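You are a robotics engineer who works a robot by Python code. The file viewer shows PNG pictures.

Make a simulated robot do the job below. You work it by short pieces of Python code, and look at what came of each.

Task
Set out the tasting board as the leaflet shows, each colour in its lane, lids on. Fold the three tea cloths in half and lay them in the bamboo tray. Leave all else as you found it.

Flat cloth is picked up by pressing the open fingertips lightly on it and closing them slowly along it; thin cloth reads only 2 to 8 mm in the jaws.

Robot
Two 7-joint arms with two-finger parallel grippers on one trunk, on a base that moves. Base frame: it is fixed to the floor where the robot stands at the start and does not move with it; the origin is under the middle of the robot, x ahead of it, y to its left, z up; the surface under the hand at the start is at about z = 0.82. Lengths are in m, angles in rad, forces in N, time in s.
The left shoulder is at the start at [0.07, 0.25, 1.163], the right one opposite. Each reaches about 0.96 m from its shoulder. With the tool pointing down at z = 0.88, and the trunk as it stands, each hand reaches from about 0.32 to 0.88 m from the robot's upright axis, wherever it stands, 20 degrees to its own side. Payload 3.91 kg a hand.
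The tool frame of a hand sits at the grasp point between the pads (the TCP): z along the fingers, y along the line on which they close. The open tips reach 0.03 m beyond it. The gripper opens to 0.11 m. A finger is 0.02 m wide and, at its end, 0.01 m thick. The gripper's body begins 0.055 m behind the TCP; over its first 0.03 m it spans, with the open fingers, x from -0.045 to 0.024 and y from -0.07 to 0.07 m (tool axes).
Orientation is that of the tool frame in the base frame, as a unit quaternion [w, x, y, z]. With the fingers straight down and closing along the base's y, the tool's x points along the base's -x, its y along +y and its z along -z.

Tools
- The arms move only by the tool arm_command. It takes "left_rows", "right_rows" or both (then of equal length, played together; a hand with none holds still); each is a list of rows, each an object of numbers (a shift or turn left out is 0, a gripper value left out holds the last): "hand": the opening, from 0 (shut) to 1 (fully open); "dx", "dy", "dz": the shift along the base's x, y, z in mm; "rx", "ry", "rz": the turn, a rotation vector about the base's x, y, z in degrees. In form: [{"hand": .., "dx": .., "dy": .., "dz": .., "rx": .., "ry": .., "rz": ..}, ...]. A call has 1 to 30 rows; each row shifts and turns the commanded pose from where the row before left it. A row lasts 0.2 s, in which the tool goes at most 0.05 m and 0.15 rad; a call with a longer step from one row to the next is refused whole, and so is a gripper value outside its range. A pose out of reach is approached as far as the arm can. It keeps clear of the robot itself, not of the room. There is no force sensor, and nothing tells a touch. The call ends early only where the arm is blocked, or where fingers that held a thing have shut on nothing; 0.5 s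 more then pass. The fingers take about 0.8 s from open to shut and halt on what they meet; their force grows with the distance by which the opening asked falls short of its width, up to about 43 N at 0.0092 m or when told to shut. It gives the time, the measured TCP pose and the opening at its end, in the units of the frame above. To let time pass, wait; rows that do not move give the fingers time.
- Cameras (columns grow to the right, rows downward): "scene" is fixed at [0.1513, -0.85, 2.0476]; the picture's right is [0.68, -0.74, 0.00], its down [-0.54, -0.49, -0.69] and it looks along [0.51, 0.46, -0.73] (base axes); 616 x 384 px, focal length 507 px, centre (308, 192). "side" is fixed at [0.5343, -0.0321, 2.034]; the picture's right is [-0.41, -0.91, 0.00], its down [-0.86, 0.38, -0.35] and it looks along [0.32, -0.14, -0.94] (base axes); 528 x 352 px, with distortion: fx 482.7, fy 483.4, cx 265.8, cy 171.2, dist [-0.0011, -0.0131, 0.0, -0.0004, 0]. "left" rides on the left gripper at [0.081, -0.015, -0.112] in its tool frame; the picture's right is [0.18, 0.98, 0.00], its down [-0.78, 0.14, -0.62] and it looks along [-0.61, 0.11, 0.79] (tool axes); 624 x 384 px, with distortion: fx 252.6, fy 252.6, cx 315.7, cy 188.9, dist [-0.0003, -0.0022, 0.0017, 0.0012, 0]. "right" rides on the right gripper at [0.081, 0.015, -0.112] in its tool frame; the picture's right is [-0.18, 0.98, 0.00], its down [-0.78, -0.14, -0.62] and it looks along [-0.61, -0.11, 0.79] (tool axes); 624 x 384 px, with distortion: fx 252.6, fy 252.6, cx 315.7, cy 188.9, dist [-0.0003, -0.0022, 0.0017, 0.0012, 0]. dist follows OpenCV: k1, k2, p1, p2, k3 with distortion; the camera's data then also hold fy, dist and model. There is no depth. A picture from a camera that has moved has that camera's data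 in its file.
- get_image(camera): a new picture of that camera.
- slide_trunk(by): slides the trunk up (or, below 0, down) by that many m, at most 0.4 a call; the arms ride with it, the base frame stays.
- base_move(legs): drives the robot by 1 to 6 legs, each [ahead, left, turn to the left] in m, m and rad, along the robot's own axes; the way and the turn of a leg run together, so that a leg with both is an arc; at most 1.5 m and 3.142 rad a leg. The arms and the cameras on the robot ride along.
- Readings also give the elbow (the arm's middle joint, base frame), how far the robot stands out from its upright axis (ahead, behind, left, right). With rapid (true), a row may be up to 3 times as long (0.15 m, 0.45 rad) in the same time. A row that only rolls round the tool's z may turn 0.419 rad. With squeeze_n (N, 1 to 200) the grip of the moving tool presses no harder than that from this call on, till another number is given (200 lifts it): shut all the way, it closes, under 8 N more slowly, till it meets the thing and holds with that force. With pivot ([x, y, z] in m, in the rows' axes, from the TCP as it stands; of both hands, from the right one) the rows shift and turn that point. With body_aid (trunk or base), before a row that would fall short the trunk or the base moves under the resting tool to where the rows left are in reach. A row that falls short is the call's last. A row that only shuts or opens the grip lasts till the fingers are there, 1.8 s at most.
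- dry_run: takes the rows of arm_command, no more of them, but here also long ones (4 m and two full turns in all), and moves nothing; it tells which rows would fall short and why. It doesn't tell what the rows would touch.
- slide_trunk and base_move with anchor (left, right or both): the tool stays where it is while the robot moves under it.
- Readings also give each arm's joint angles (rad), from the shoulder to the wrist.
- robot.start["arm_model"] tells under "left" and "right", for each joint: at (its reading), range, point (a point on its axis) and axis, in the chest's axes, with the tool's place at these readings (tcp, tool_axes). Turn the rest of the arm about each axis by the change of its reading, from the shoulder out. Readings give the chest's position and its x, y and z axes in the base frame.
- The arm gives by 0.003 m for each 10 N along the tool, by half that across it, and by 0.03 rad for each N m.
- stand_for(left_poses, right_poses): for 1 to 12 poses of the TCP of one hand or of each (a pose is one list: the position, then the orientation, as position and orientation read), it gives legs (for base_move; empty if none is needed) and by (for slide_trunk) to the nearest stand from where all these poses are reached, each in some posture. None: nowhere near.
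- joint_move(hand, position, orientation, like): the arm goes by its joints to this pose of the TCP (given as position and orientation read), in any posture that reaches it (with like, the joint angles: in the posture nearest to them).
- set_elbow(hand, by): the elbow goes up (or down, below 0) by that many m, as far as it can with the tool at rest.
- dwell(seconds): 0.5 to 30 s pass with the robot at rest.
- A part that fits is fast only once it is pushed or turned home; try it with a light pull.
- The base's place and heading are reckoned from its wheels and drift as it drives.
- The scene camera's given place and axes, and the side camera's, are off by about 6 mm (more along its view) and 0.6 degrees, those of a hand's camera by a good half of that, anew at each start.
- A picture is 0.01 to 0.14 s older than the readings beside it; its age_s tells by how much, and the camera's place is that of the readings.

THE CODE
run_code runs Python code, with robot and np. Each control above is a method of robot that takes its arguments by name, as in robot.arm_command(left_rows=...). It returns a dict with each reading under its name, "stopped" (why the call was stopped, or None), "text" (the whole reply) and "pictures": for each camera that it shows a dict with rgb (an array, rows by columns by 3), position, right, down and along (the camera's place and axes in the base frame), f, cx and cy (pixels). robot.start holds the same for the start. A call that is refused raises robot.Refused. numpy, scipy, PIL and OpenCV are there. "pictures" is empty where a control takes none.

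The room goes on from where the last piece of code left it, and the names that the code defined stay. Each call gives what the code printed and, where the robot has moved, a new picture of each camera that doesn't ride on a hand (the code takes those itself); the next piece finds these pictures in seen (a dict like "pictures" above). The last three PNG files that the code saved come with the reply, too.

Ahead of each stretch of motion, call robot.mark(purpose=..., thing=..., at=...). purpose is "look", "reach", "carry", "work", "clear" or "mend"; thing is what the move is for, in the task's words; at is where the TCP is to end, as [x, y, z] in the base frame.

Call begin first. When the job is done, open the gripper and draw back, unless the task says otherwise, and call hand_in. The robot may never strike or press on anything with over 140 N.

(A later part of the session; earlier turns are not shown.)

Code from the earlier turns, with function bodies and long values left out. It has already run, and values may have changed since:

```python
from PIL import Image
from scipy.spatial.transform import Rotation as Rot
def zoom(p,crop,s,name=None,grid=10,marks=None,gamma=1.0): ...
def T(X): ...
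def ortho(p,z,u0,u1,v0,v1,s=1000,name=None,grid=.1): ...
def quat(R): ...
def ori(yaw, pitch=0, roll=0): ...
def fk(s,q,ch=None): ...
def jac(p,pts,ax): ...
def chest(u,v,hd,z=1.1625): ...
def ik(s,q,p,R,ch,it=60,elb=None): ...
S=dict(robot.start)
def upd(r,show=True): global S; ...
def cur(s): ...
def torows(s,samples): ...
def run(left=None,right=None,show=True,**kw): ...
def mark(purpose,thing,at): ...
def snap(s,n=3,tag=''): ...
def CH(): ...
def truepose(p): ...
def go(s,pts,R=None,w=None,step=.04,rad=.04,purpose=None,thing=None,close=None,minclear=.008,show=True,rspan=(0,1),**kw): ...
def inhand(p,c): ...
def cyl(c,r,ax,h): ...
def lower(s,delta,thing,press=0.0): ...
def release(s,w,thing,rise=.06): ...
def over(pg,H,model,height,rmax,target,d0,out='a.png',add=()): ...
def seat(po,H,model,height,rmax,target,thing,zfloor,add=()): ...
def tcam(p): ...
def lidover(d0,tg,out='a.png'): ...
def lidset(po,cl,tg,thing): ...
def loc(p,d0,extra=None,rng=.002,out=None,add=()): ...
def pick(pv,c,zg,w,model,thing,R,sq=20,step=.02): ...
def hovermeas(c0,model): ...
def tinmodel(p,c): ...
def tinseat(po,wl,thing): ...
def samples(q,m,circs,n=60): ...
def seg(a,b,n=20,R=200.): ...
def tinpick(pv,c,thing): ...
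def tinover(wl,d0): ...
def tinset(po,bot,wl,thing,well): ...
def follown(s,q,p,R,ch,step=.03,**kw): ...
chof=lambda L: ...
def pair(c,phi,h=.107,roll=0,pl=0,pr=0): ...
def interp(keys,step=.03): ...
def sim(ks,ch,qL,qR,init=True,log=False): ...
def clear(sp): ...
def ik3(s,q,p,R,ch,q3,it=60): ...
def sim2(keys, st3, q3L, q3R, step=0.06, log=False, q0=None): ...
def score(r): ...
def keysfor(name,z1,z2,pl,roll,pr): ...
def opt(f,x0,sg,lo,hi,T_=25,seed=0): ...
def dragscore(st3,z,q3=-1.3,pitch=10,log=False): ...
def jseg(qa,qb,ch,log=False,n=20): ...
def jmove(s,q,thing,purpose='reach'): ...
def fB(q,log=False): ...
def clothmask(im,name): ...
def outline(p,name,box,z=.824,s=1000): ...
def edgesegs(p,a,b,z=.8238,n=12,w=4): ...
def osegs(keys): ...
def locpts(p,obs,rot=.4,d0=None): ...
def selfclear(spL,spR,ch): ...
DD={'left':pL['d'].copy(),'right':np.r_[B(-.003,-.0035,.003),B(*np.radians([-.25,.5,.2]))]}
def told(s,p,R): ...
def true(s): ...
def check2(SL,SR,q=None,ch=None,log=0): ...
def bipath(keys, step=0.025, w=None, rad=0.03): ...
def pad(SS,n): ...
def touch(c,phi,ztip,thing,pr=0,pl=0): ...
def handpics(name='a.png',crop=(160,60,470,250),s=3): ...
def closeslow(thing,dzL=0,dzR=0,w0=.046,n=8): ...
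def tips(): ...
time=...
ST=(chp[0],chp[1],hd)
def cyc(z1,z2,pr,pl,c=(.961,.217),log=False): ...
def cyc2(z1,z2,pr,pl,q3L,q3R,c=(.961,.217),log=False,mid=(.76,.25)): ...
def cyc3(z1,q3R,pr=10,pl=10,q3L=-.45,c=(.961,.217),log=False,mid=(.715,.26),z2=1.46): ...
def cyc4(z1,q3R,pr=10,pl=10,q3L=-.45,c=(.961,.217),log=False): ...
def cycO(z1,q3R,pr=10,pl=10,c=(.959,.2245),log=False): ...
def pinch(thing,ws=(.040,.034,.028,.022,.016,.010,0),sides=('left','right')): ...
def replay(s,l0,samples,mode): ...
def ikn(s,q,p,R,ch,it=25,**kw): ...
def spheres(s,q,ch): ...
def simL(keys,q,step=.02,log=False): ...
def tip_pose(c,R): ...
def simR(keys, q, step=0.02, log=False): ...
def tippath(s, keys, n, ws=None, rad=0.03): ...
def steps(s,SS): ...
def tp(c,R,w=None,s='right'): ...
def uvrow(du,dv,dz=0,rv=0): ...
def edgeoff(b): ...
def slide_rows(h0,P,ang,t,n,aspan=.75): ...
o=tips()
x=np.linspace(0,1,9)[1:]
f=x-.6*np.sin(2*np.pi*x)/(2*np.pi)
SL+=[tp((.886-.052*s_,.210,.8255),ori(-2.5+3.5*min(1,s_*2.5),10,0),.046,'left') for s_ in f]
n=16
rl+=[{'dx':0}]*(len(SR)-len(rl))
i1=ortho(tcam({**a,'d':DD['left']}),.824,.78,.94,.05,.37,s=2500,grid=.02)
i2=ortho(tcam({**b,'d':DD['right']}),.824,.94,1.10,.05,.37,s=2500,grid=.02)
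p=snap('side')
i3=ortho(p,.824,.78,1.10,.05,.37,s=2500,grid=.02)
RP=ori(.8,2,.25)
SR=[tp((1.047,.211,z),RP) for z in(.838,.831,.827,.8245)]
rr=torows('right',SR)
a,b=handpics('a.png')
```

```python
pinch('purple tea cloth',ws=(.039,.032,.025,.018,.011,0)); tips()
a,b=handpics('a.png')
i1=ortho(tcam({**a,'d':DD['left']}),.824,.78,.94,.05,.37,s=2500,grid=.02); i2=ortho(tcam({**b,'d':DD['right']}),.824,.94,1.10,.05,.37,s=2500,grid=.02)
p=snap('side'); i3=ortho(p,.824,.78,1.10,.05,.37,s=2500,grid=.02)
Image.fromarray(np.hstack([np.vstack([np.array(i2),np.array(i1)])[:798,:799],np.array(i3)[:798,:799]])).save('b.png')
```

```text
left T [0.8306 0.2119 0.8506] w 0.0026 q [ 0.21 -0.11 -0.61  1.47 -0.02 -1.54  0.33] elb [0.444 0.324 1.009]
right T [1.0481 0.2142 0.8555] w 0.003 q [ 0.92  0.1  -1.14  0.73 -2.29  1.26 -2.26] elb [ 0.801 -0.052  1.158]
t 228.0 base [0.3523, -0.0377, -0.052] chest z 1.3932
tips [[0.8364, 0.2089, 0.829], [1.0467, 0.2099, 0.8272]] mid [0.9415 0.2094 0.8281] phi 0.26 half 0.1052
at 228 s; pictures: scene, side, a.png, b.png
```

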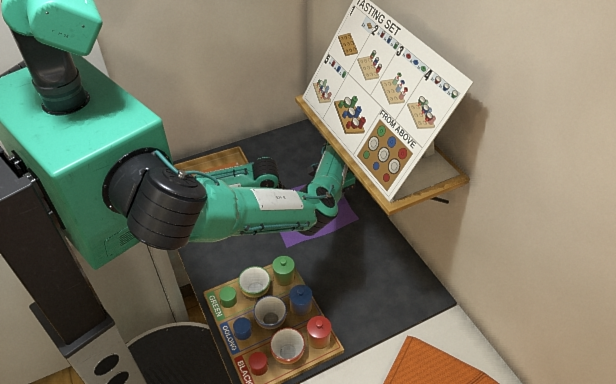

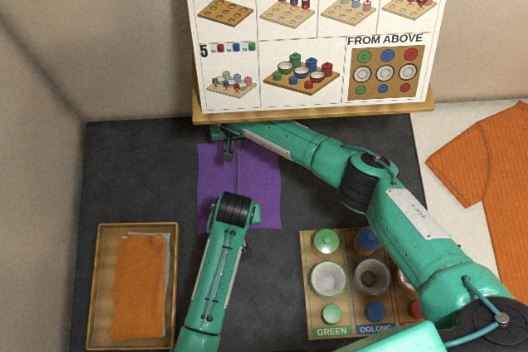

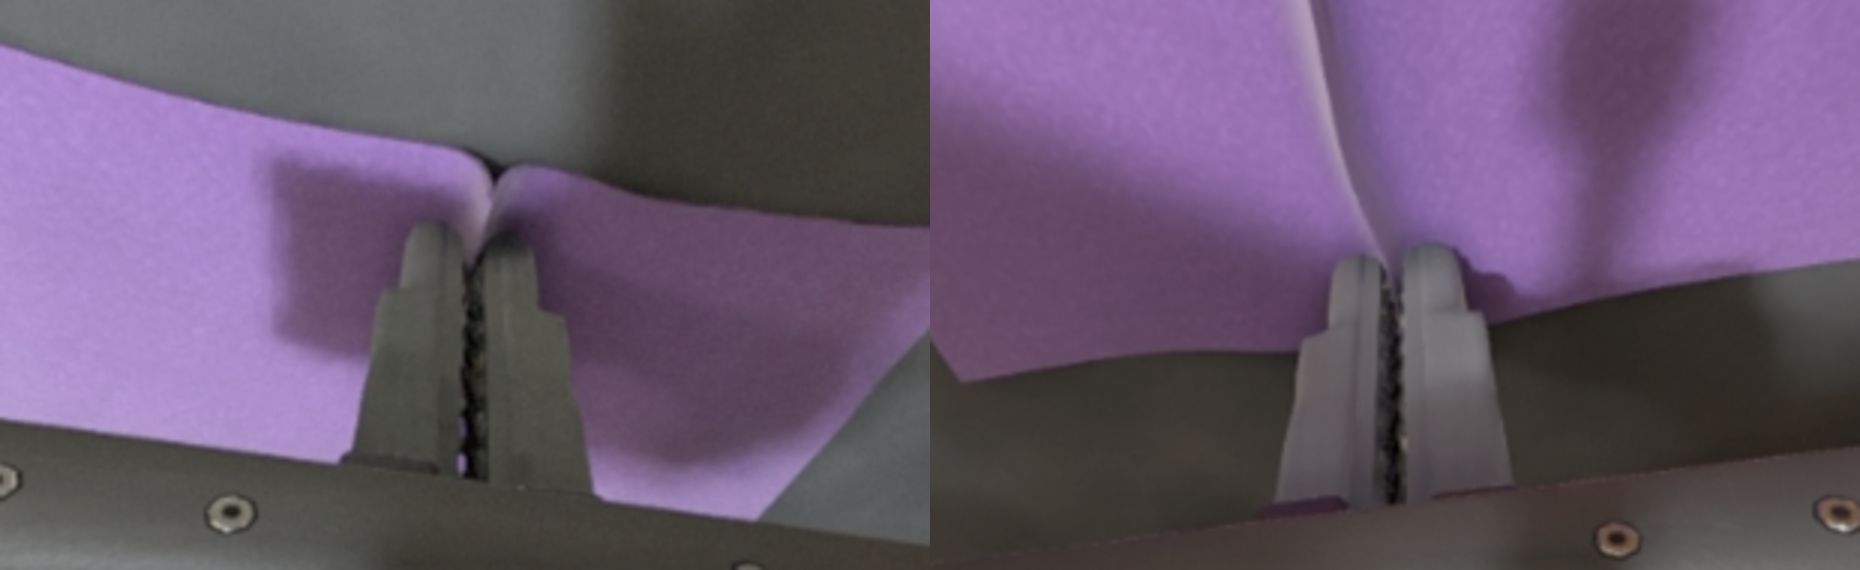

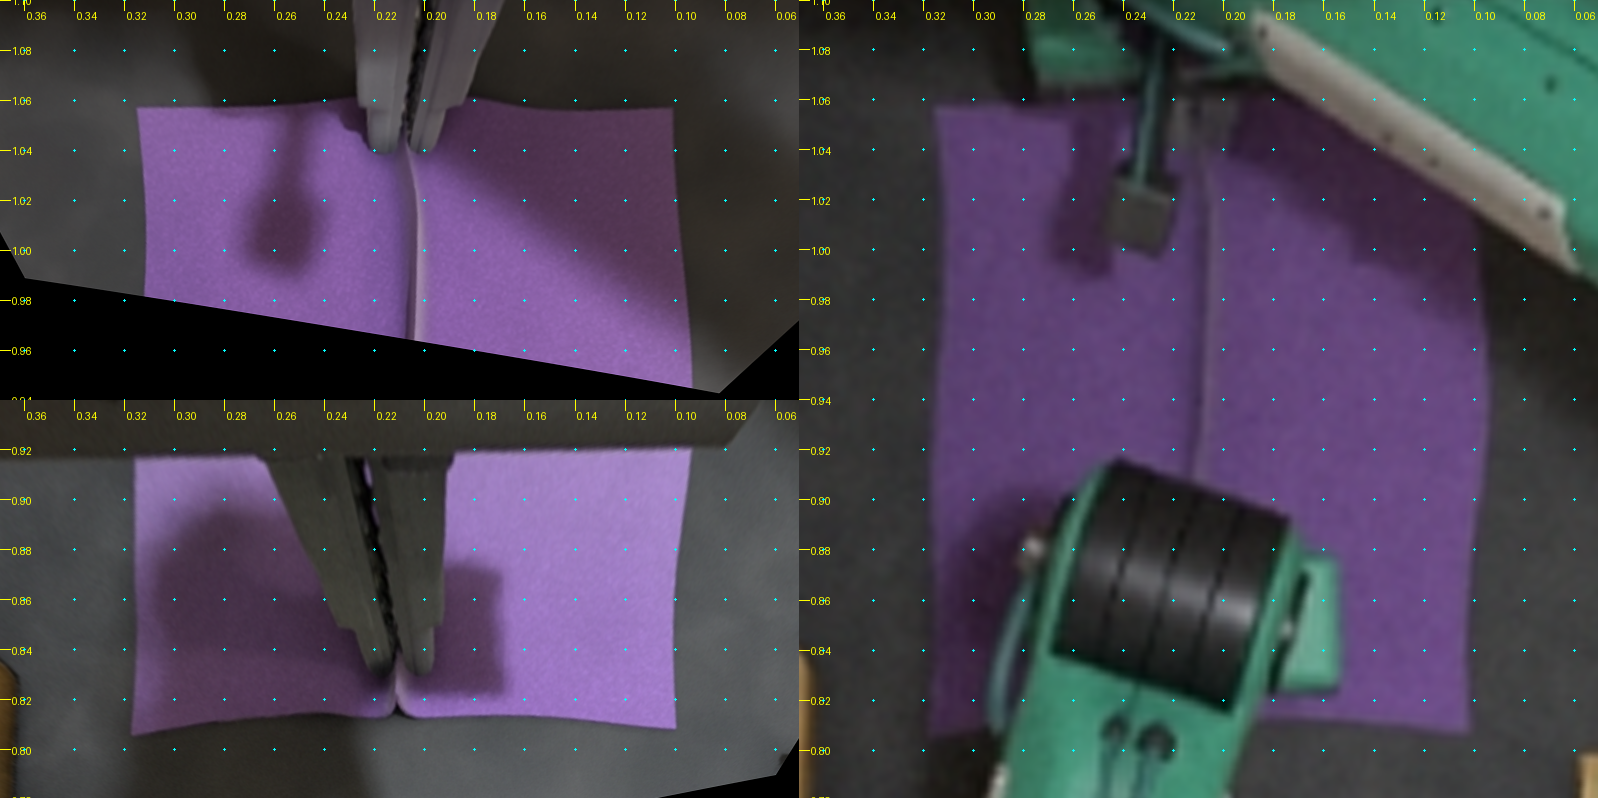

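```python
HH=.106
qn=(np.array(S['left_joint angles']),np.array(S['right_joint angles'])); z1=CH()[1][2]
def simB(keys,q,step=.02,log=False):
    w={};out=[];err=0;qm=9; qL_,qR_=q
    for k in interp(keys,step):
        ch=chest(*ST,k[7]); (pL,RL),(pR,RR_)=pair(k[:3],k[3],h=HH,roll=k[4],pl=k[5],pr=k[6])
        qL_,e,er,pts=ikn('left',qL_,pL,RL,ch,it=10); qR_,e2,er2,ptr=ikn('right',qR_,pR,RR_,ch,it=10); err=max(err,e,.2*er,e2,.2*er2); qm=min(qm,2.01+qL_[5],2.51-qL_[3])
        sl,sr=spheres('left',qL_,ch),spheres('right',qR_,ch); c={**{'L'+n:v for n,v in clear(sl).items()},**{'R'+n:v for n,v in clear(sr).items()},**selfclear(sl,sr,ch)}
        for n,v in c.items(): w[n]=min(w.get(n,9),v)
        out.append(T(pts[3]))
        if log: print(np.round(k,2),qL_.round(2),T(pts[3]).round(3),{n:round(v,3) for n,v in c.items() if v<.035})
    print('  elbow',out[-1].round(3),'qL',qL_.round(2),'err',round(err,4),'jl',round(qm,2),{k:round(v,3) for k,v in w.items() if v<.04})
    return (qL_,qR_),(pL,RL,ch)
def inward(qq,pose,q2=-.10):
    q=qq[0].copy(); p_,R_,ch=pose
    for k in range(60):
        if q[1]<=q2: break
        pp_,RR2,pts,ax=fk('left',q,ch); n=np.linalg.svd(jac(pp_,pts,ax))[2][-1]; n*=-np.sign(n[1]); q=ik('left',q+.03*n,p_,R_,ch,it=20)[0]
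    return (q,qq[1])
for ue,ve,pl in((.72,.21,10),(.72,.21,16),(.70,.215,16),(.70,.25,16)):
    print(ue,ve,pl)
    K=[(.9415,.2094,.828,.3,0,10,2,z1),(.937,.2094,.86,.3,0,10,2,z1),(.905,.2094,.89,.2,0,10,3,z1),(.85,.2094,.91,0,0,(10+pl)/2,4,z1),(.78,.2094,.922,-.5,0,pl,4,z1),(ue,ve,.927,-1.5,3,pl,4,z1),(ue,ve,.995,-1.5,3,pl,4,z1+.068)]
    q,pose=simB(K,qn); q=inward(q,pose)
    K=[K[-1],(.692,.31,.997,-2.2,15,pl,4,z1+.068),(.688,.43,.997,-2.4,29,10,4,z1+.068),(.69,.534,.98,-2.4,35,7,4,z1+.068),(.686,.41,.856,-2.4,28,8,4,z1+.068)]
    simB(K[:-1],q)
```

```text
0.72 0.21 10
  elbow [0.272 0.356 1.066] qL [-0.18  0.1  -0.8   2.22 -0.19 -1.89  0.39] err 0.0 jl 0.12 {'Lhandle': 0.009, 'Rshelf': 0.03, 'Rstrut': 0.028, 'body': 0.017}
  elbow [0.193 0.445 1.099] qL [-0.33  0.35 -0.25  2.21 -0.37 -1.68 -0.01] err 0.0 jl 0.18 {'Ldoor': -0.01, 'Lhandle': -0.01, 'body': 0.012}
0.72 0.21 16
  elbow [0.25  0.366 1.07 ] qL [-0.22  0.14 -0.82  2.25 -0.25 -1.77  0.41] err 0.0 jl 0.24 {'Lhandle': -0.001, 'Rshelf': 0.03, 'Rstrut': 0.028, 'body': 0.017}
  elbow [0.192 0.414 1.092] qL [-0.35  0.28 -0.19  2.21 -0.42 -1.65 -0.09] err 0.0 jl 0.16 {'Ldoor': 0.021, 'Lhandle': -0.006, 'body': 0.009}
0.7 0.215 16
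  elbow [0.229 0.374 1.075] qL [-0.27  0.18 -0.83  2.29 -0.26 -1.76  0.42] err 0.0 jl 0.22 {'Lhandle': -0.008, 'Rshelf': 0.03, 'Rstrut': 0.028, 'body': 0.017}
  elbow [0.193 0.4   1.089] qL [-0.36  0.24 -0.17  2.21 -0.44 -1.63 -0.12] err 0.0 jl 0.16 {'Ldoor': 0.035, 'Lhandle': -0.001, 'body': 0.011}
0.7 0.25 16
  elbow [0.221 0.397 1.08 ] qL [-0.28  0.24 -0.75  2.33 -0.19 -1.74  0.39] err 0.0 jl 0.18 {'Ldoor': 0.038, 'Lhandle': -0.027, 'Rshelf': 0.03, 'Rstrut': 0.028, 'body': 0.017}
  elbow [0.195 0.385 1.087] qL [-0.37  0.2  -0.14  2.21 -0.46 -1.61 -0.16] err 0.0 jl 0.16 {'Ldoor': 0.036, 'Lhandle': 0.008, 'body': 0.012}
at 228 s; pictures: none, as the robot has not moved
```

```python
z2=1.495
for ue,ve,pl,vf in((.745,.19,10,None),(.745,.19,16,None),(.745,.19,10,.27),(.745,.19,14,.27),(.745,.19,14,.31)):
    print(ue,ve,pl,vf); zb=.997-(z2-z1)
    K=[(.9415,.2094,.828,.3,0,10,2,z1),(.937,.2094,.86,.3,0,10,2,z1),(.905,.2094,.885,.2,0,10,3,z1),(.85,.203,zb,0,0,10,4,z1),(ue,ve,zb,-1.,0,10,4,z1),(ue,ve,.997,-1.,0,10,4,z2)]
    if vf: K.append((.692,vf,.997,-2.2,12,pl,4,z2))
    q,pose=simB(K,qn); q=inward(q,pose)
    K=[K[-1]]+([] if vf else [(.692,.28,.997,-2.2,12,pl,4,z2)])+[(.688,.43,.997,-2.4,29,10,4,z2),(.69,.534,.98,-2.4,35,7,4,z2),(.686,.41,.856,-2.4,28,8,4,z2)]
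    q2_,_=simB(K[:-1],q); simB(K[-2:],q2_)
```

```text
0.745 0.19 10 None
  elbow [0.283 0.343 1.098] qL [-0.16  0.06 -0.77  2.1  -0.15 -1.78  0.4 ] err 0.0 jl 0.22 {'Lhandle': 0.022, 'Rshelf': 0.028, 'Rstrut': 0.032, 'body': 0.017}
  elbow [0.19  0.458 1.137] qL [-0.33  0.39 -0.29  2.13 -0.36 -1.62  0.08] err 0.0 jl 0.26 {'Ldoor': -0.023, 'Lhandle': 0.02, 'Rshelf': 0.028, 'body': 0.007}
  elbow [0.193 0.386 1.122] qL [-0.36  0.22 -0.47  1.84 -0.49 -1.4   0.28] err 0.0 jl 0.38 {'Ldoor': -0.023, 'Lhandle': 0.02, 'body': 0.007}
0.745 0.19 16 None
  elbow [0.283 0.343 1.098] qL [-0.16  0.06 -0.77  2.1  -0.15 -1.78  0.4 ] err 0.0 jl 0.22 {'Lhandle': 0.022, 'Rshelf': 0.028, 'Rstrut': 0.032, 'body': 0.017}
  elbow [0.19  0.457 1.137] qL [-0.34  0.39 -0.29  2.13 -0.37 -1.61  0.08] err 0.0 jl 0.25 {'Ldoor': -0.022, 'Lhandle': 0.02, 'Rshelf': 0.028, 'body': 0.007}
  elbow [0.193 0.384 1.121] qL [-0.37  0.21 -0.47  1.84 -0.5  -1.4   0.28] err 0.0 jl 0.38 {'Ldoor': -0.022, 'Lhandle': 0.02, 'body': 0.007}
0.745 0.19 10 0.27
  elbow [0.234 0.402 1.111] qL [-0.24  0.24 -0.79  2.23 -0.28 -1.82  0.4 ] err 0.0 jl 0.19 {'Ldoor': 0.033, 'Lhandle': -0.003, 'Rshelf': 0.028, 'Rstrut': 0.032, 'body': 0.017}
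  elbow [0.19  0.381 1.122] qL [-0.38  0.19 -0.15  2.13 -0.47 -1.53 -0.12] err 0.0 jl 0.26 {'Ldoor': 0.036, 'Lhandle': 0.032, 'body': 0.007}
  elbow [0.186 0.317 1.124] qL [-0.43  0.05 -0.31  1.84 -0.59 -1.3   0.11] err 0.0 jl 0.38 {'Ldoor': 0.036, 'Lhandle': 0.032, 'body': 0.007}
0.745 0.19 14 0.27
  elbow [0.22  0.409 1.115] qL [-0.27  0.27 -0.8   2.24 -0.31 -1.74  0.43] err 0.0 jl 0.22 {'Ldoor': 0.026, 'Lhandle': 0.0, 'Rshelf': 0.028, 'Rstrut': 0.032, 'body': 0.017}
  elbow [0.191 0.371 1.121] qL [-0.38  0.17 -0.13  2.13 -0.48 -1.51 -0.14] err 0.0 jl 0.26 {'Ldoor': 0.036, 'Lhandle': 0.037, 'body': 0.007}
  elbow [0.186 0.308 1.125] qL [-0.44  0.03 -0.29  1.84 -0.6  -1.28  0.09] err 0.0 jl 0.38 {'Ldoor': 0.036, 'Lhandle': 0.037, 'body': 0.007}
0.745 0.19 14 0.31
  elbow [0.211 0.435 1.123] qL [-0.28  0.33 -0.71  2.28 -0.23 -1.71  0.4 ] err 0.0 jl 0.22 {'Ldoor': 0.0, 'Lhandle': -0.005, 'Rshelf': 0.028, 'Rstrut': 0.032, 'body': 0.017}
  elbow [0.194 0.35  1.119] qL [-0.39  0.11 -0.09  2.13 -0.5  -1.49 -0.2 ] err 0.0 jl 0.23 {'Ldoor': 0.036, 'body': 0.007}
  elbow [0.187 0.288 1.127] qL [-0.45 -0.02 -0.25  1.84 -0.63 -1.25  0.04] err 0.0 jl 0.38 {'Ldoor': 0.036, 'body': 0.007}
at 228 s; pictures: none, as the robot has not moved
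```

```python
z2=1.497; zb=.997-(z2-z1)
for uf,vf,rf in((.72,.20,0),(.70,.20,0),(.70,.22,6),(.69,.235,10)):
    print('fix at',uf,vf,rf)
    K=[(.9415,.2094,.828,.3,0,10,2,z1),(.937,.2094,.86,.3,0,10,2,z1),(.905,.2094,.885,.2,0,10,3,z1),(.85,.2,zb,0,0,10,4,z1),(.745,.185,zb,-1.,0,10,4,z1),(.745,.185,.997,-1.,0,10,4,z2),(uf,vf,.997,-2,rf,12,4,z2)]
    q,pose=simB(K,qn); q=inward(q,pose,-.12)
    for roll in(35,42):
        K2=[K[-1],(.69,.30,.997,-2.2,19,12,4,z2),(.688,.43,.997,-2.4,roll-5,10,4,z2),(.69,.532,.98,-2.4,roll,8,4,z2)]
        simB(K2,q)
```

```text
fix at 0.72 0.2 0
  elbow [0.251 0.363 1.105] qL [-0.23  0.13 -0.78  2.17 -0.16 -1.73  0.4 ] err 0.0 jl 0.23 {'Lhandle': 0.021, 'Rshelf': 0.028, 'Rstrut': 0.032, 'body': 0.017}
  elbow [0.184 0.414 1.131] qL [-0.37  0.28 -0.21  2.13 -0.43 -1.55 -0.01] err 0.0 jl 0.28 {'Ldoor': 0.021, 'Lhandle': 0.026, 'body': 0.005}
  elbow [0.185 0.411 1.13 ] qL [-0.37  0.28 -0.28  2.09 -0.59 -1.55  0.05] err 0.0 jl 0.29 {'Ldoor': 0.024, 'Lhandle': 0.026, 'body': 0.005}
fix at 0.7 0.2 0
  elbow [0.232 0.369 1.11 ] qL [-0.27  0.16 -0.8   2.2  -0.17 -1.71  0.42] err 0.0 jl 0.23 {'Lhandle': 0.02, 'Rshelf': 0.028, 'Rstrut': 0.032, 'body': 0.017}
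  elbow [0.185 0.399 1.128] qL [-0.38  0.24 -0.18  2.13 -0.45 -1.53 -0.05] err 0.0 jl 0.28 {'Ldoor': 0.036, 'Lhandle': 0.03, 'body': 0.004}
  elbow [0.185 0.396 1.128] qL [-0.38  0.24 -0.25  2.09 -0.61 -1.52  0.02] err 0.0 jl 0.29 {'Ldoor': 0.039, 'Lhandle': 0.031, 'body': 0.004}
fix at 0.7 0.22 6
  elbow [0.237 0.376 1.109] qL [-0.25  0.17 -0.82  2.2  -0.26 -1.76  0.43] err 0.0 jl 0.23 {'Lhandle': 0.014, 'Rshelf': 0.028, 'Rstrut': 0.032, 'body': 0.017}
  elbow [0.185 0.396 1.128] qL [-0.38  0.24 -0.18  2.13 -0.45 -1.53 -0.06] err 0.0 jl 0.28 {'Ldoor': 0.037, 'Lhandle': 0.031, 'body': 0.007}
  elbow [0.185 0.393 1.127] qL [-0.38  0.23 -0.24  2.09 -0.61 -1.52  0.01] err 0.0 jl 0.29 {'Lhandle': 0.032, 'body': 0.007}
fix at 0.69 0.235 10
  elbow [0.23  0.384 1.112] qL [-0.26  0.2  -0.85  2.21 -0.32 -1.78  0.45] err 0.0 jl 0.23 {'Lhandle': 0.01, 'Rshelf': 0.028, 'Rstrut': 0.032, 'body': 0.017}
  elbow [0.186 0.385 1.126] qL [-0.39  0.21 -0.16  2.13 -0.46 -1.51 -0.09] err 0.0 jl 0.28 {'Ldoor': 0.037, 'Lhandle': 0.035, 'body': 0.007}
  elbow [0.185 0.382 1.126] qL [-0.39  0.2  -0.22  2.09 -0.63 -1.5  -0.02] err 0.0 jl 0.29 {'Lhandle': 0.037, 'body': 0.007}
at 228 s; pictures: none, as the robot has not moved
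```

```python
m=tips().mean(0); zb=.894
K=[(*m,.3,0,10,2),(m[0]-.004,m[1],.86,.3,0,10,2),(.905,.208,.887,.2,0,10,3),(.85,.198,zb+.004,0,0,10,4),(.742,.183,zb+.003,-1.,0,10,4)]
HH=.1058
SL,SR=bipath(K,step=.024,w=0.0)
# the two tips touched at slightly different heights: keep each hand's own start
q,c,e=check2(SL,SR,log=2); print(torows('left',SL)[0],torows('right',SR)[0])
if c>.02 and e<.002:
    mark('work','purple tea cloth (lift by the middle to fold it)',SR[-1][0]); run(left=SL,right=SR); tips(); print(S['stands out'])
    a,b=handpics('a.png',crop=(100,0,530,260),s=2)
```

```text
tips [[0.8364, 0.2089, 0.829], [1.0467, 0.2099, 0.8272]] mid [0.9415 0.2094 0.8281] phi 0.26 half 0.1052
0 L [ 0.2 -0.1 -0.6  1.5 -0.  -1.6  0.3] [0.45 0.33 1.01] R [ 0.9  0.1 -1.1  0.8 -2.3  1.3 -2.2] [ 0.8  -0.06  1.16] {'body': 0.018}
2 L [ 0.2 -0.1 -0.6  1.7 -0.  -1.7  0.3] [0.43 0.33 1.  ] R [ 0.9  0.2 -1.1  1.  -2.3  1.4 -2.1] [ 0.81 -0.09  1.16] {'Rstrut': 0.031, 'body': 0.021}
4 L [ 0.1 -0.1 -0.7  1.8 -0.1 -1.8  0.3] [0.38 0.33 1.  ] R [ 0.8  0.3 -1.2  1.3 -2.3  1.5 -1.9] [ 0.8  -0.13  1.14] {'body': 0.028}
6 L [-0.1 -0.  -0.7  2.  -0.1 -1.8  0.4] [0.33 0.33 0.99] R [ 0.8  0.4 -1.2  1.5 -2.4  1.6 -1.8] [ 0.78 -0.16  1.13] {'Lhandle': 0.033}
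8 L [-0.1  0.  -0.8  2.1 -0.1 -1.8  0.4] [0.29 0.34 0.99] R [ 0.7  0.4 -1.2  1.6 -2.4  1.6 -1.7] [ 0.77 -0.18  1.12] {'Lhandle': 0.027}
check2 n 10 err 0.0 jlim 0.22 {'Lhandle': 0.025, 'Rshelf': 0.038, 'Rstrut': 0.031, 'body': 0.018} elbows [0.28 0.34 1.  ] [ 0.77 -0.18  1.11]
{'dx': -2.543, 'dy': 0.956, 'dz': 16.075, 'rx': 0.035, 'ry': 0.174, 'rz': -0.771, 'hand': 0.0} {'dx': -1.444, 'dy': 0.703, 'dz': 17.873, 'rx': -0.139, 'ry': -0.063, 'rz': -0.606, 'hand': 0.0}
left T [0.6291 0.1888 0.9154] w 0.0026 q [-0.18  0.07 -0.78  2.09 -0.14 -1.76  0.41] elb [0.276 0.343 0.997]
right T [0.8475 0.1861 0.9238] w 0.0026 q [ 0.7   0.39 -1.2   1.69 -2.44  1.6  -1.69] elb [ 0.764 -0.181  1.11 ]
t 231.1 base [0.3523, -0.0377, -0.052] chest z 1.3933
tips [[0.6346, 0.1855, 0.8938], [0.8472, 0.1817, 0.8956]] mid [0.7409 0.1836 0.8947] phi -1.02 half 0.1063
[0.55, 0.29, 0.35, 0.46]
at 231 s; pictures: scene, side, a.png
```

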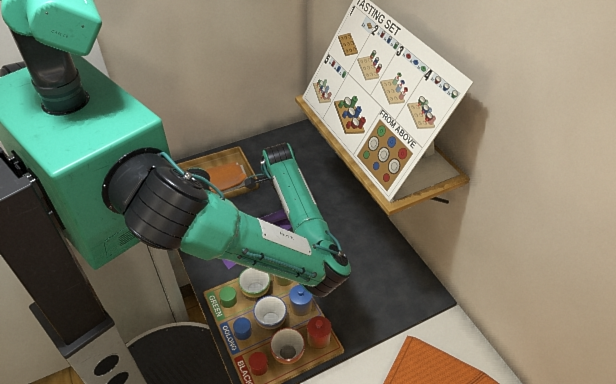

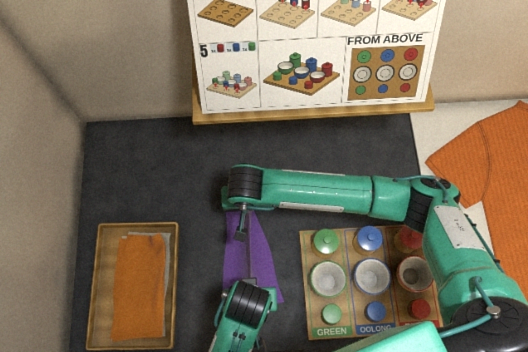

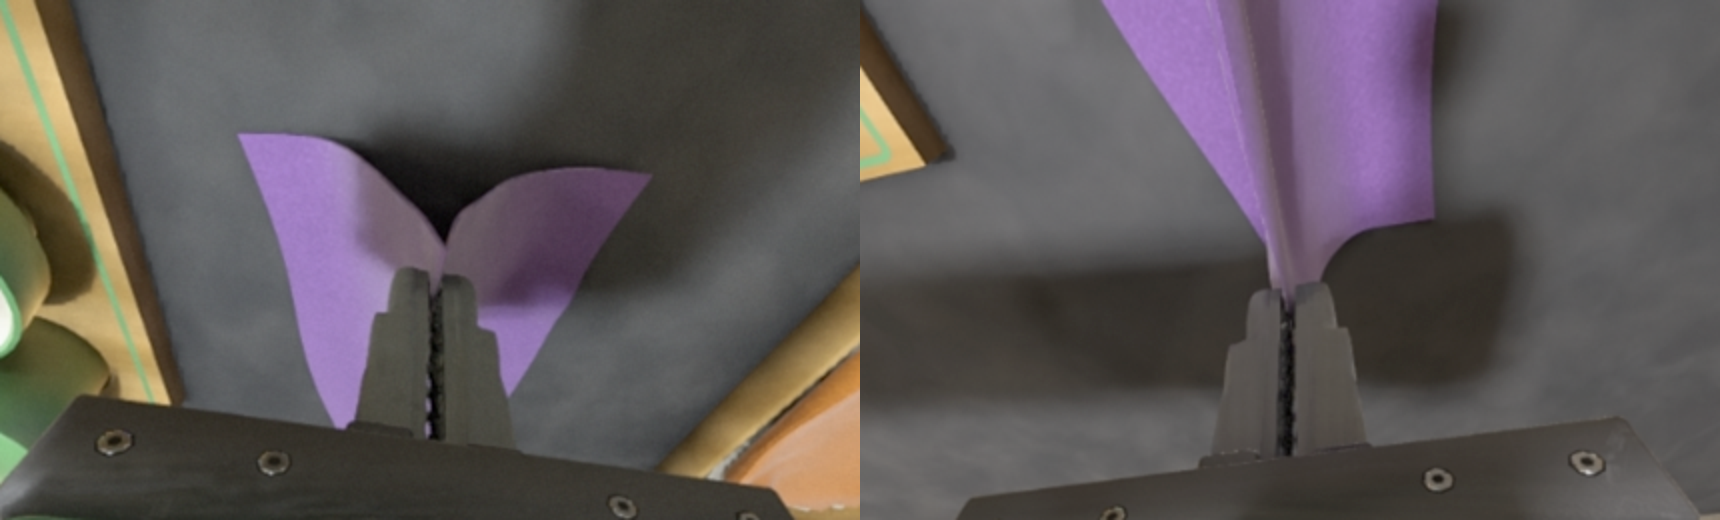

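```python
print(S['trunk travel left (down, up)'])
mark('work','purple tea cloth (lift by the middle to fold it)',cur('right')[0]+[0,0,.103])
upd(robot.slide_trunk(by=0.103),False); m=tips().mean(0)
K=[(*m,-1.,0,10,4),(.70,.195,.998,-2,0,12,4)]
SL,SR=bipath(K,step=.016,w=0.0); q,c,e=check2(SL,SR,log=1)
if c>.017:
    mark('carry','purple tea cloth',SR[-1][0]); run(left=SL,right=SR); m=tips().mean(0); print(S['stands out'])
    qL=np.array(S['left_joint angles']); pp,RR,_,_=fk('left',qL,CH())
    q1=inward((qL,None),(pp,RR,CH()),-.11)[0]
    for t in(.25,.5,.75,1):
        qq=qL+t*(q1-qL); p_,R_,pt,_=fk('left',qq,CH()); print(t,(T(p_+.03*R_[:,2]-pp-.03*RR[:,2])*1000).round(1),T(pt[3]).round(3),round(clear(spheres('left',qq,CH()))['handle'],3))
    print(q1.round(2))
    K2=[(*m,-2,0,12,4),(.69,.30,.998,-2.2,19,12,4),(.686,.43,.997,-2.4,31,10,4),(.691,.532,.982,-2.4,36,8,4)]
    A,Bq=bipath(K2,step=.03,w=0.0); check2(A,Bq,q=(q1,np.array(S['right_joint angles'])),log=2)
    time.sleep(.5); a,b=handpics('a.png',crop=(180,0,480,220),s=3)
```

```text
[-0.828, 0.112]
tips [[0.6354, 0.1854, 0.9964], [0.8475, 0.1823, 0.997]] mid [0.7415 0.1838 0.9967] phi -0.84 half 0.1061
0 L [-0.2  0.1 -0.8  2.1 -0.2 -1.8  0.4] [0.26 0.35 1.1 ] R [ 0.7  0.4 -1.2  1.7 -2.5  1.6 -1.7] [ 0.76 -0.18  1.21] {'Lhandle': 0.029}
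1 L [-0.2  0.1 -0.8  2.2 -0.2 -1.7  0.4] [0.24 0.36 1.11] R [ 0.7  0.4 -1.2  1.7 -2.5  1.6 -1.6] [ 0.76 -0.17  1.2 ] {'Lhandle': 0.022}
2 L [-0.3  0.2 -0.8  2.2 -0.2 -1.7  0.4] [0.23 0.37 1.11] R [ 0.7  0.4 -1.2  1.8 -2.5  1.6 -1.6] [ 0.75 -0.17  1.2 ] {'Lhandle': 0.02}
check2 n 3 err 0.0 jlim 0.26 {'Lhandle': 0.02} elbows [0.23 0.37 1.11] [ 0.75 -0.17  1.2 ]
left T [0.5875 0.2022 1.0202] w 0.0026 q [-0.27  0.16 -0.8   2.19 -0.17 -1.71  0.42] elb [0.23  0.368 1.11 ]
right T [0.8059 0.1955 1.0279] w 0.0026 q [ 0.67  0.37 -1.23  1.76 -2.48  1.65 -1.59] elb [ 0.754 -0.175  1.202]
t 234.9 base [0.3523, -0.0377, -0.052] chest z 1.496
tips [[0.5941, 0.199, 0.9988], [0.8057, 0.1911, 0.9997]] mid [0.6999 0.195  0.9992] phi -2.13 half 0.1059
[0.51, 0.29, 0.38, 0.45]
0.25 [ 4.1 -4.7  2.8] [0.218 0.336 1.113] 0.05
0.5 [ 5.8 -5.9  3.9] [0.206 0.305 1.119] 0.082
0.75 [ 4.6 -4.1  2.9] [0.195 0.274 1.128] 0.116
1 [-0.  0.  0.] [0.185 0.243 1.139] 0.15
[-0.49 -0.11 -0.58  2.19 -0.37 -1.61  0.05]
0 L [-0.5 -0.1 -0.6  2.2 -0.4 -1.6  0.1] [0.18 0.25 1.14] R [ 0.7  0.4 -1.2  1.8 -2.5  1.6 -1.6] [ 0.75 -0.17  1.2 ] {'body': 0.017}
2 L [-0.5 -0.1 -0.6  2.2 -0.5 -1.6  0.1] [0.18 0.27 1.14] R [ 0.6  0.3 -1.2  1.7 -2.5  1.5 -1.6] [ 0.74 -0.16  1.19] {'body': 0.028}
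4 L [-0.5  0.  -0.5  2.2 -0.6 -1.6  0.1] [0.18 0.29 1.13] R [ 0.6  0.3 -1.2  1.7 -2.5  1.3 -1.6] [ 0.73 -0.14  1.18] {}
6 L [-0.5  0.1 -0.4  2.2 -0.6 -1.6  0. ] [0.18 0.32 1.13] R [ 0.6  0.1 -1.2  1.5 -2.6  1.2 -1.6] [ 0.72 -0.09  1.18] {}
8 L [-0.4  0.2 -0.3  2.2 -0.6 -1.6  0. ] [0.18 0.36 1.13] R [ 0.6  0.  -1.2  1.4 -2.6  1.1 -1.7] [ 0.71 -0.04  1.18] {}
10 L [-0.4  0.2 -0.3  2.2 -0.5 -1.6 -0. ] [0.18 0.39 1.13] R [ 0.7 -0.1 -1.2  1.2 -2.6  1.  -1.7] [0.71 0.   1.19] {'body': 0.022}
12 L [-0.4  0.3 -0.2  2.1 -0.4 -1.5 -0. ] [0.18 0.41 1.13] R [ 0.7 -0.2 -1.2  1.  -2.6  0.9 -1.8] [0.7  0.04 1.2 ] {'Ldoor': 0.027, 'Lhandle': 0.027, 'body': 0.008}
check2 n 13 err 0.0 jlim 0.2 {'Ldoor': 0.027, 'Lhandle': 0.027, 'body': 0.008} elbows [0.18 0.41 1.13] [0.7  0.04 1.2 ]
at 236 s; pictures: scene, side, a.png
```

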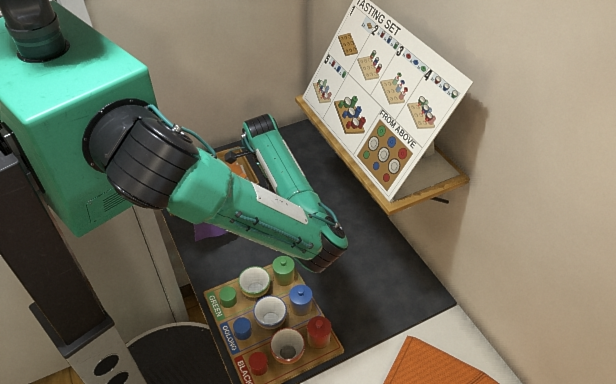

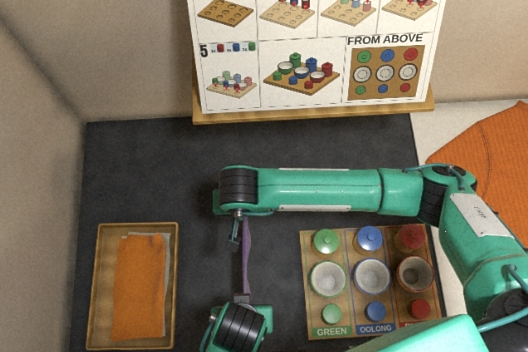

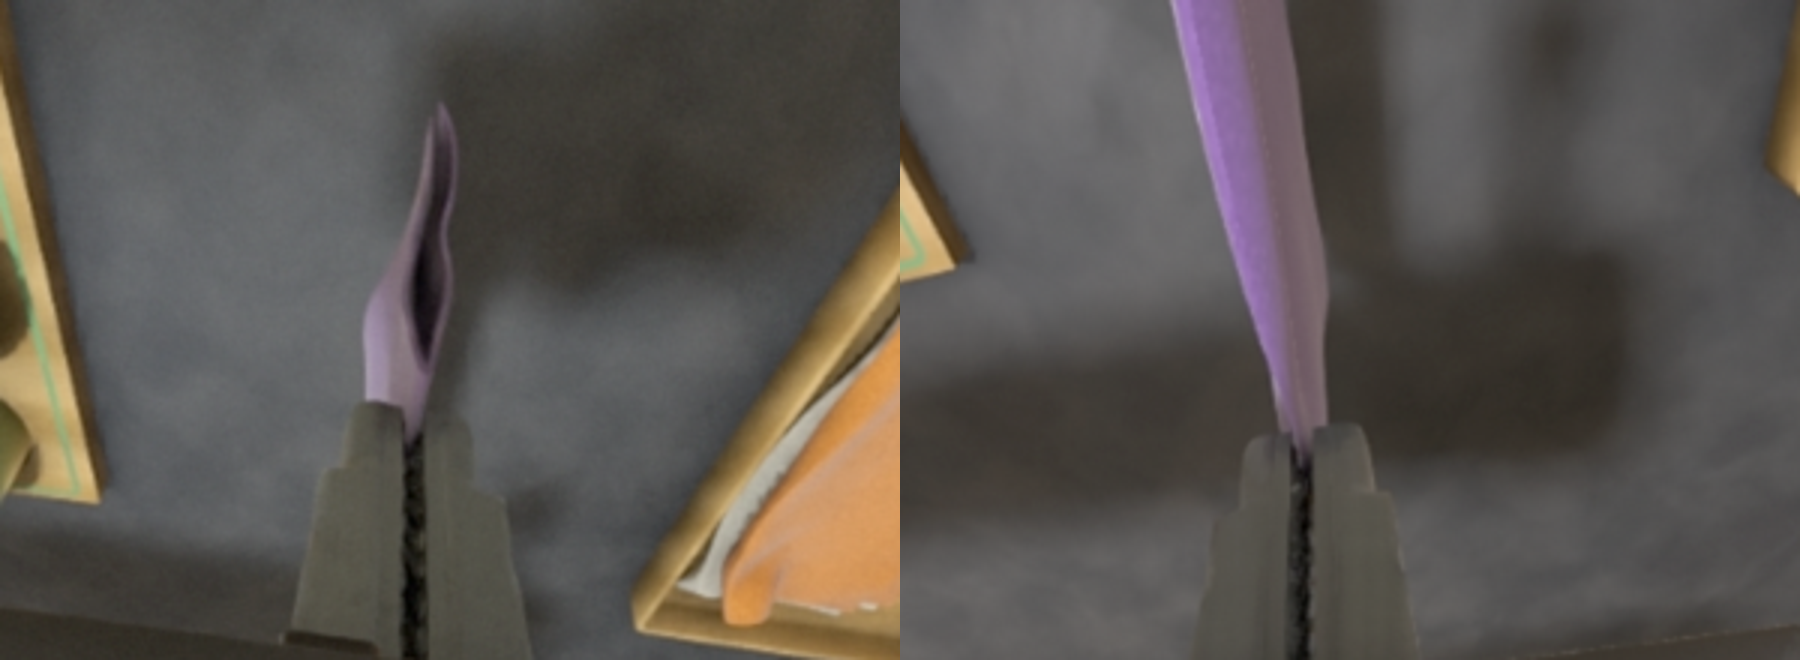

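```python
q1=inward((qL,None),(pp,RR,CH()),-.125)[0]
p0,R0_=cur('left'); mark('carry','purple tea cloth (left elbow in, to pass the door)',p0)
upd(robot.joint_move(hand='left',position=[float(x) for x in p0],orientation=quat(R0_),like=[float(x) for x in q1])); print(q1.round(2))
m=tips().mean(0)
K=[(*m,-2,0,12,4),(.692,.30,.999,-2.2,19,12,4),(.689,.43,.998,-2.4,32,10,4),(.692,.50,.99,-2.4,36,9,4),(.693,.527,.978,-2.4,37,8,4)]
SL,SR=bipath(K,step=.028,w=0.0); q,c,e=check2(SL,SR,log=3); print(steps('left',SL),steps('right',SR))
K2=[K[-1],(.693,.521,.956,-2.4,37,8,4),(.689,.412,.854,-2.4,28,9,4)]
SL2,SR2=bipath(K2,step=.016,w=0.0); check2(SL2,SR2,q=q)
if c>.028 and e<.002:
    mark('carry','purple tea cloth',SR[-1][0]); run(left=SL,right=SR); tips(); print(S['stands out'])
    time.sleep(1.0)
    a,b=handpics('a.png',crop=(180,0,480,220),s=3)
    p=snap('side'); zoom(p,(60,160,280,352),5,'b.png')
```

```text
left T [0.5873 0.2024 1.0201] w 0.0026 q [-0.51 -0.13 -0.57  2.2  -0.38 -1.6   0.03] elb [0.184 0.236 1.142]
right T [0.806  0.1954 1.028 ] w 0.0026 q [ 0.67  0.37 -1.23  1.76 -2.48  1.65 -1.59] elb [ 0.754 -0.175  1.201]
t 237.7 base [0.3523, -0.0377, -0.052] chest z 1.4954
[-0.5  -0.13 -0.57  2.19 -0.38 -1.6   0.03]
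tips [[0.5939, 0.1991, 0.9987], [0.8059, 0.1909, 0.9998]] mid [0.6999 0.195  0.9993] phi -2.21 half 0.106
0 L [-0.5 -0.1 -0.6  2.2 -0.4 -1.6  0. ] [0.18 0.24 1.14] R [ 0.7  0.4 -1.2  1.8 -2.5  1.6 -1.6] [ 0.75 -0.17  1.2 ] {'body': 0.01}
3 L [-0.5 -0.1 -0.5  2.2 -0.5 -1.6  0. ] [0.18 0.26 1.14] R [ 0.6  0.3 -1.2  1.7 -2.5  1.4 -1.6] [ 0.74 -0.15  1.19] {'body': 0.028}
6 L [-0.5  0.  -0.5  2.2 -0.6 -1.6  0. ] [0.18 0.3  1.13] R [ 0.6  0.2 -1.2  1.6 -2.6  1.2 -1.6] [ 0.73 -0.11  1.18] {}
9 L [-0.4  0.1 -0.3  2.2 -0.6 -1.6 -0. ] [0.18 0.35 1.13] R [ 0.6  0.  -1.2  1.4 -2.6  1.  -1.7] [ 0.71 -0.04  1.18] {'body': 0.035}
12 L [-0.4  0.2 -0.2  2.1 -0.5 -1.5 -0. ] [0.18 0.39 1.13] R [ 0.7 -0.1 -1.2  1.1 -2.6  0.9 -1.7] [0.7  0.02 1.19] {'Lhandle': 0.034, 'body': 0.016}
check2 n 14 err 0.0 jlim 0.22 {'Ldoor': 0.039, 'Lhandle': 0.029, 'body': 0.009} elbows [0.19 0.4  1.13] [0.7  0.04 1.2 ]
(np.float64(30.3), np.float64(4.2)) (np.float64(30.2), np.float64(4.2))
check2 n 11 err 0.0001 jlim 0.22 {'Ldoor': 0.041, 'Lhandle': 0.03, 'body': 0.009} elbows [0.19 0.34 1.12] [ 0.68 -0.03  1.16]
left T [0.5831 0.5172 0.9939] w 0.0026 q [-0.38  0.24 -0.21  2.1  -0.5  -1.52 -0.02] elb [0.188 0.395 1.127]
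right T [0.7993 0.5101 0.9988] w 0.0026 q [ 0.68 -0.18 -1.18  1.02 -2.56  0.83 -1.76] elb [0.697 0.035 1.198]
t 241.7 base [0.3523, -0.0377, -0.052] chest z 1.4963
tips [[0.5875, 0.5321, 0.9782], [0.7994, 0.5234, 0.9765]] mid [0.6934 0.5278 0.9773] phi -2.34 half 0.1061
[0.59, 0.29, 0.41, 0.32]
at 243 s; pictures: scene, side, a.png, b.png
```

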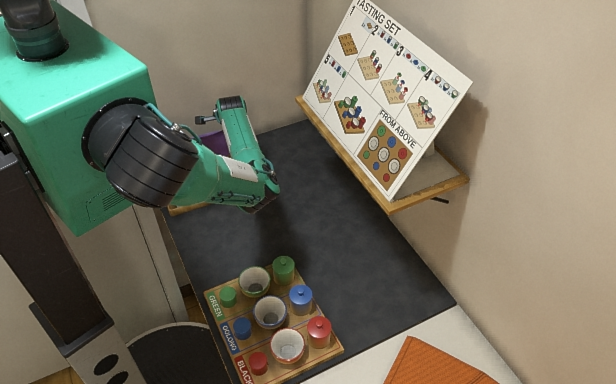

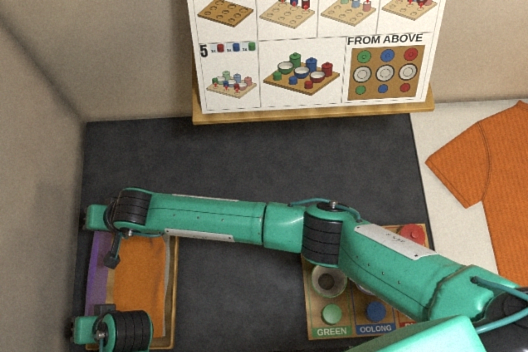

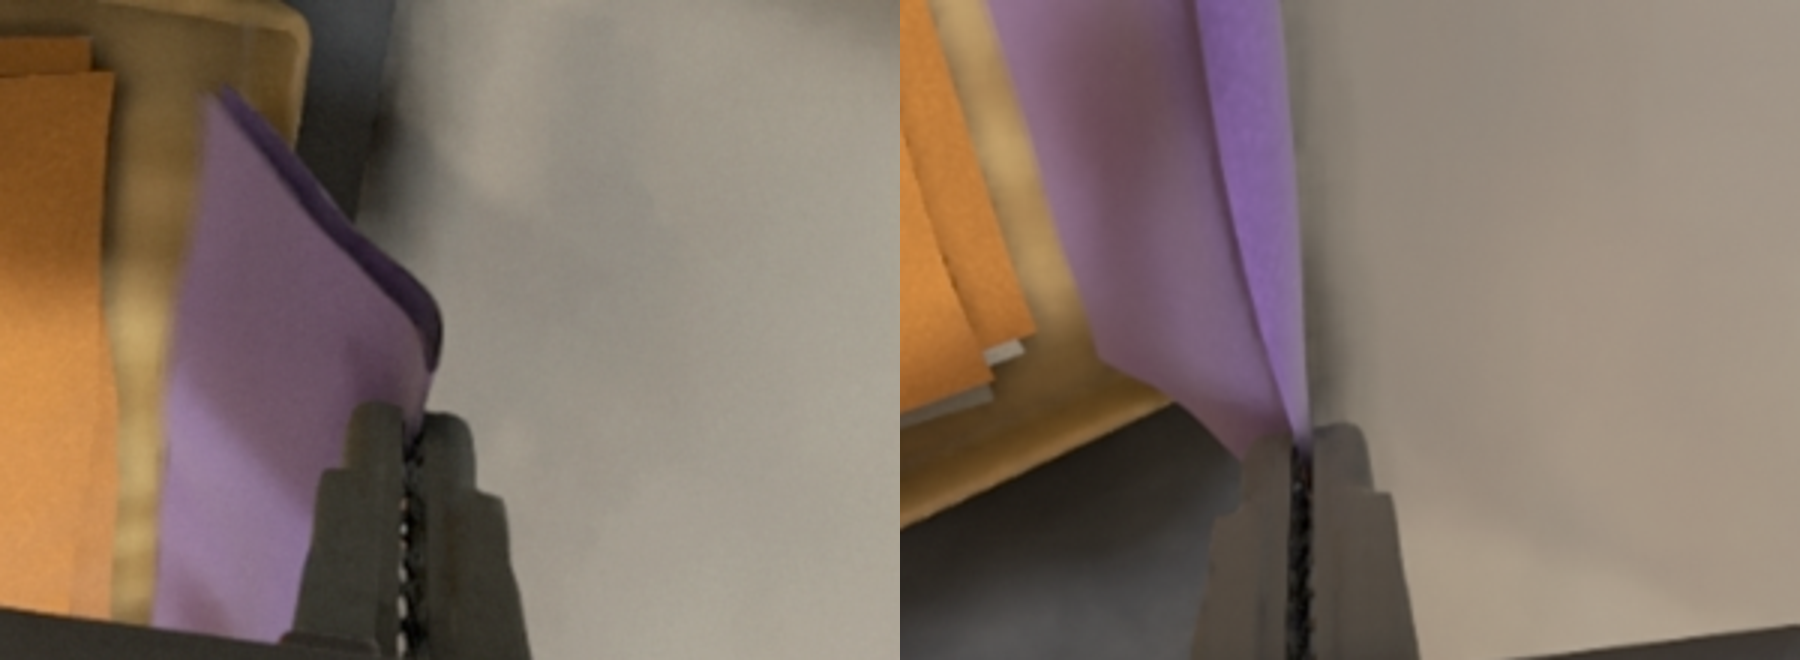

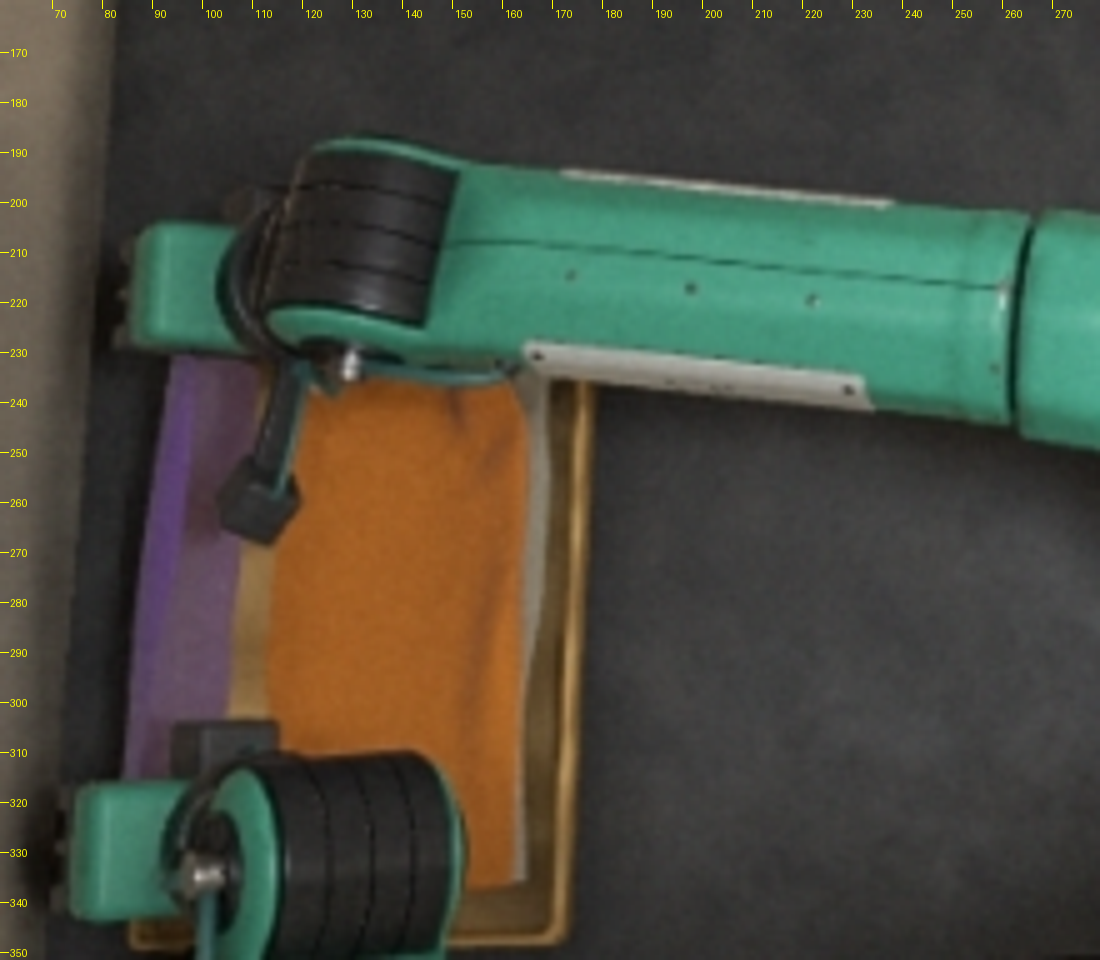

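```python
K2=[K[-1],(.693,.523,.957,-2.4,37,8,4),(.689,.411,.854,-2.4,29,9,4)]
SL2,SR2=bipath(K2,step=.016,w=0.0); q,c,e=check2(SL2,SR2)
mark('carry','purple tea cloth',SR2[-1][0]); run(left=SL2,right=SR2); tips()
time.sleep(.5)
a,b=handpics('a.png',crop=(160,0,520,230),s=2)
p=snap('side'); zoom(p,(60,180,280,352),5,'b.png')
```

```text
check2 n 11 err 0.0001 jlim 0.22 {'Ldoor': 0.039, 'Lhandle': 0.03, 'body': 0.009} elbows [0.19 0.34 1.12] [ 0.68 -0.04  1.16]
left T [0.5775 0.4037 0.8719] w 0.0026 q [-0.42  0.09 -0.35  1.81 -0.59 -1.29  0.18] elb [0.188 0.332 1.124]
right T [0.7951 0.3957 0.8784] w 0.0026 q [ 0.55 -0.02 -1.23  1.04 -2.57  0.78 -1.81] elb [ 0.682 -0.038  1.159]
t 246.0 base [0.3523, -0.0377, -0.052] chest z 1.4958
tips [[0.5827, 0.4151, 0.854], [0.795, 0.4058, 0.854]] mid [0.6889 0.4104 0.854 ] phi -2.53 half 0.1063
at 247 s; pictures: scene, side, a.png, b.png
```

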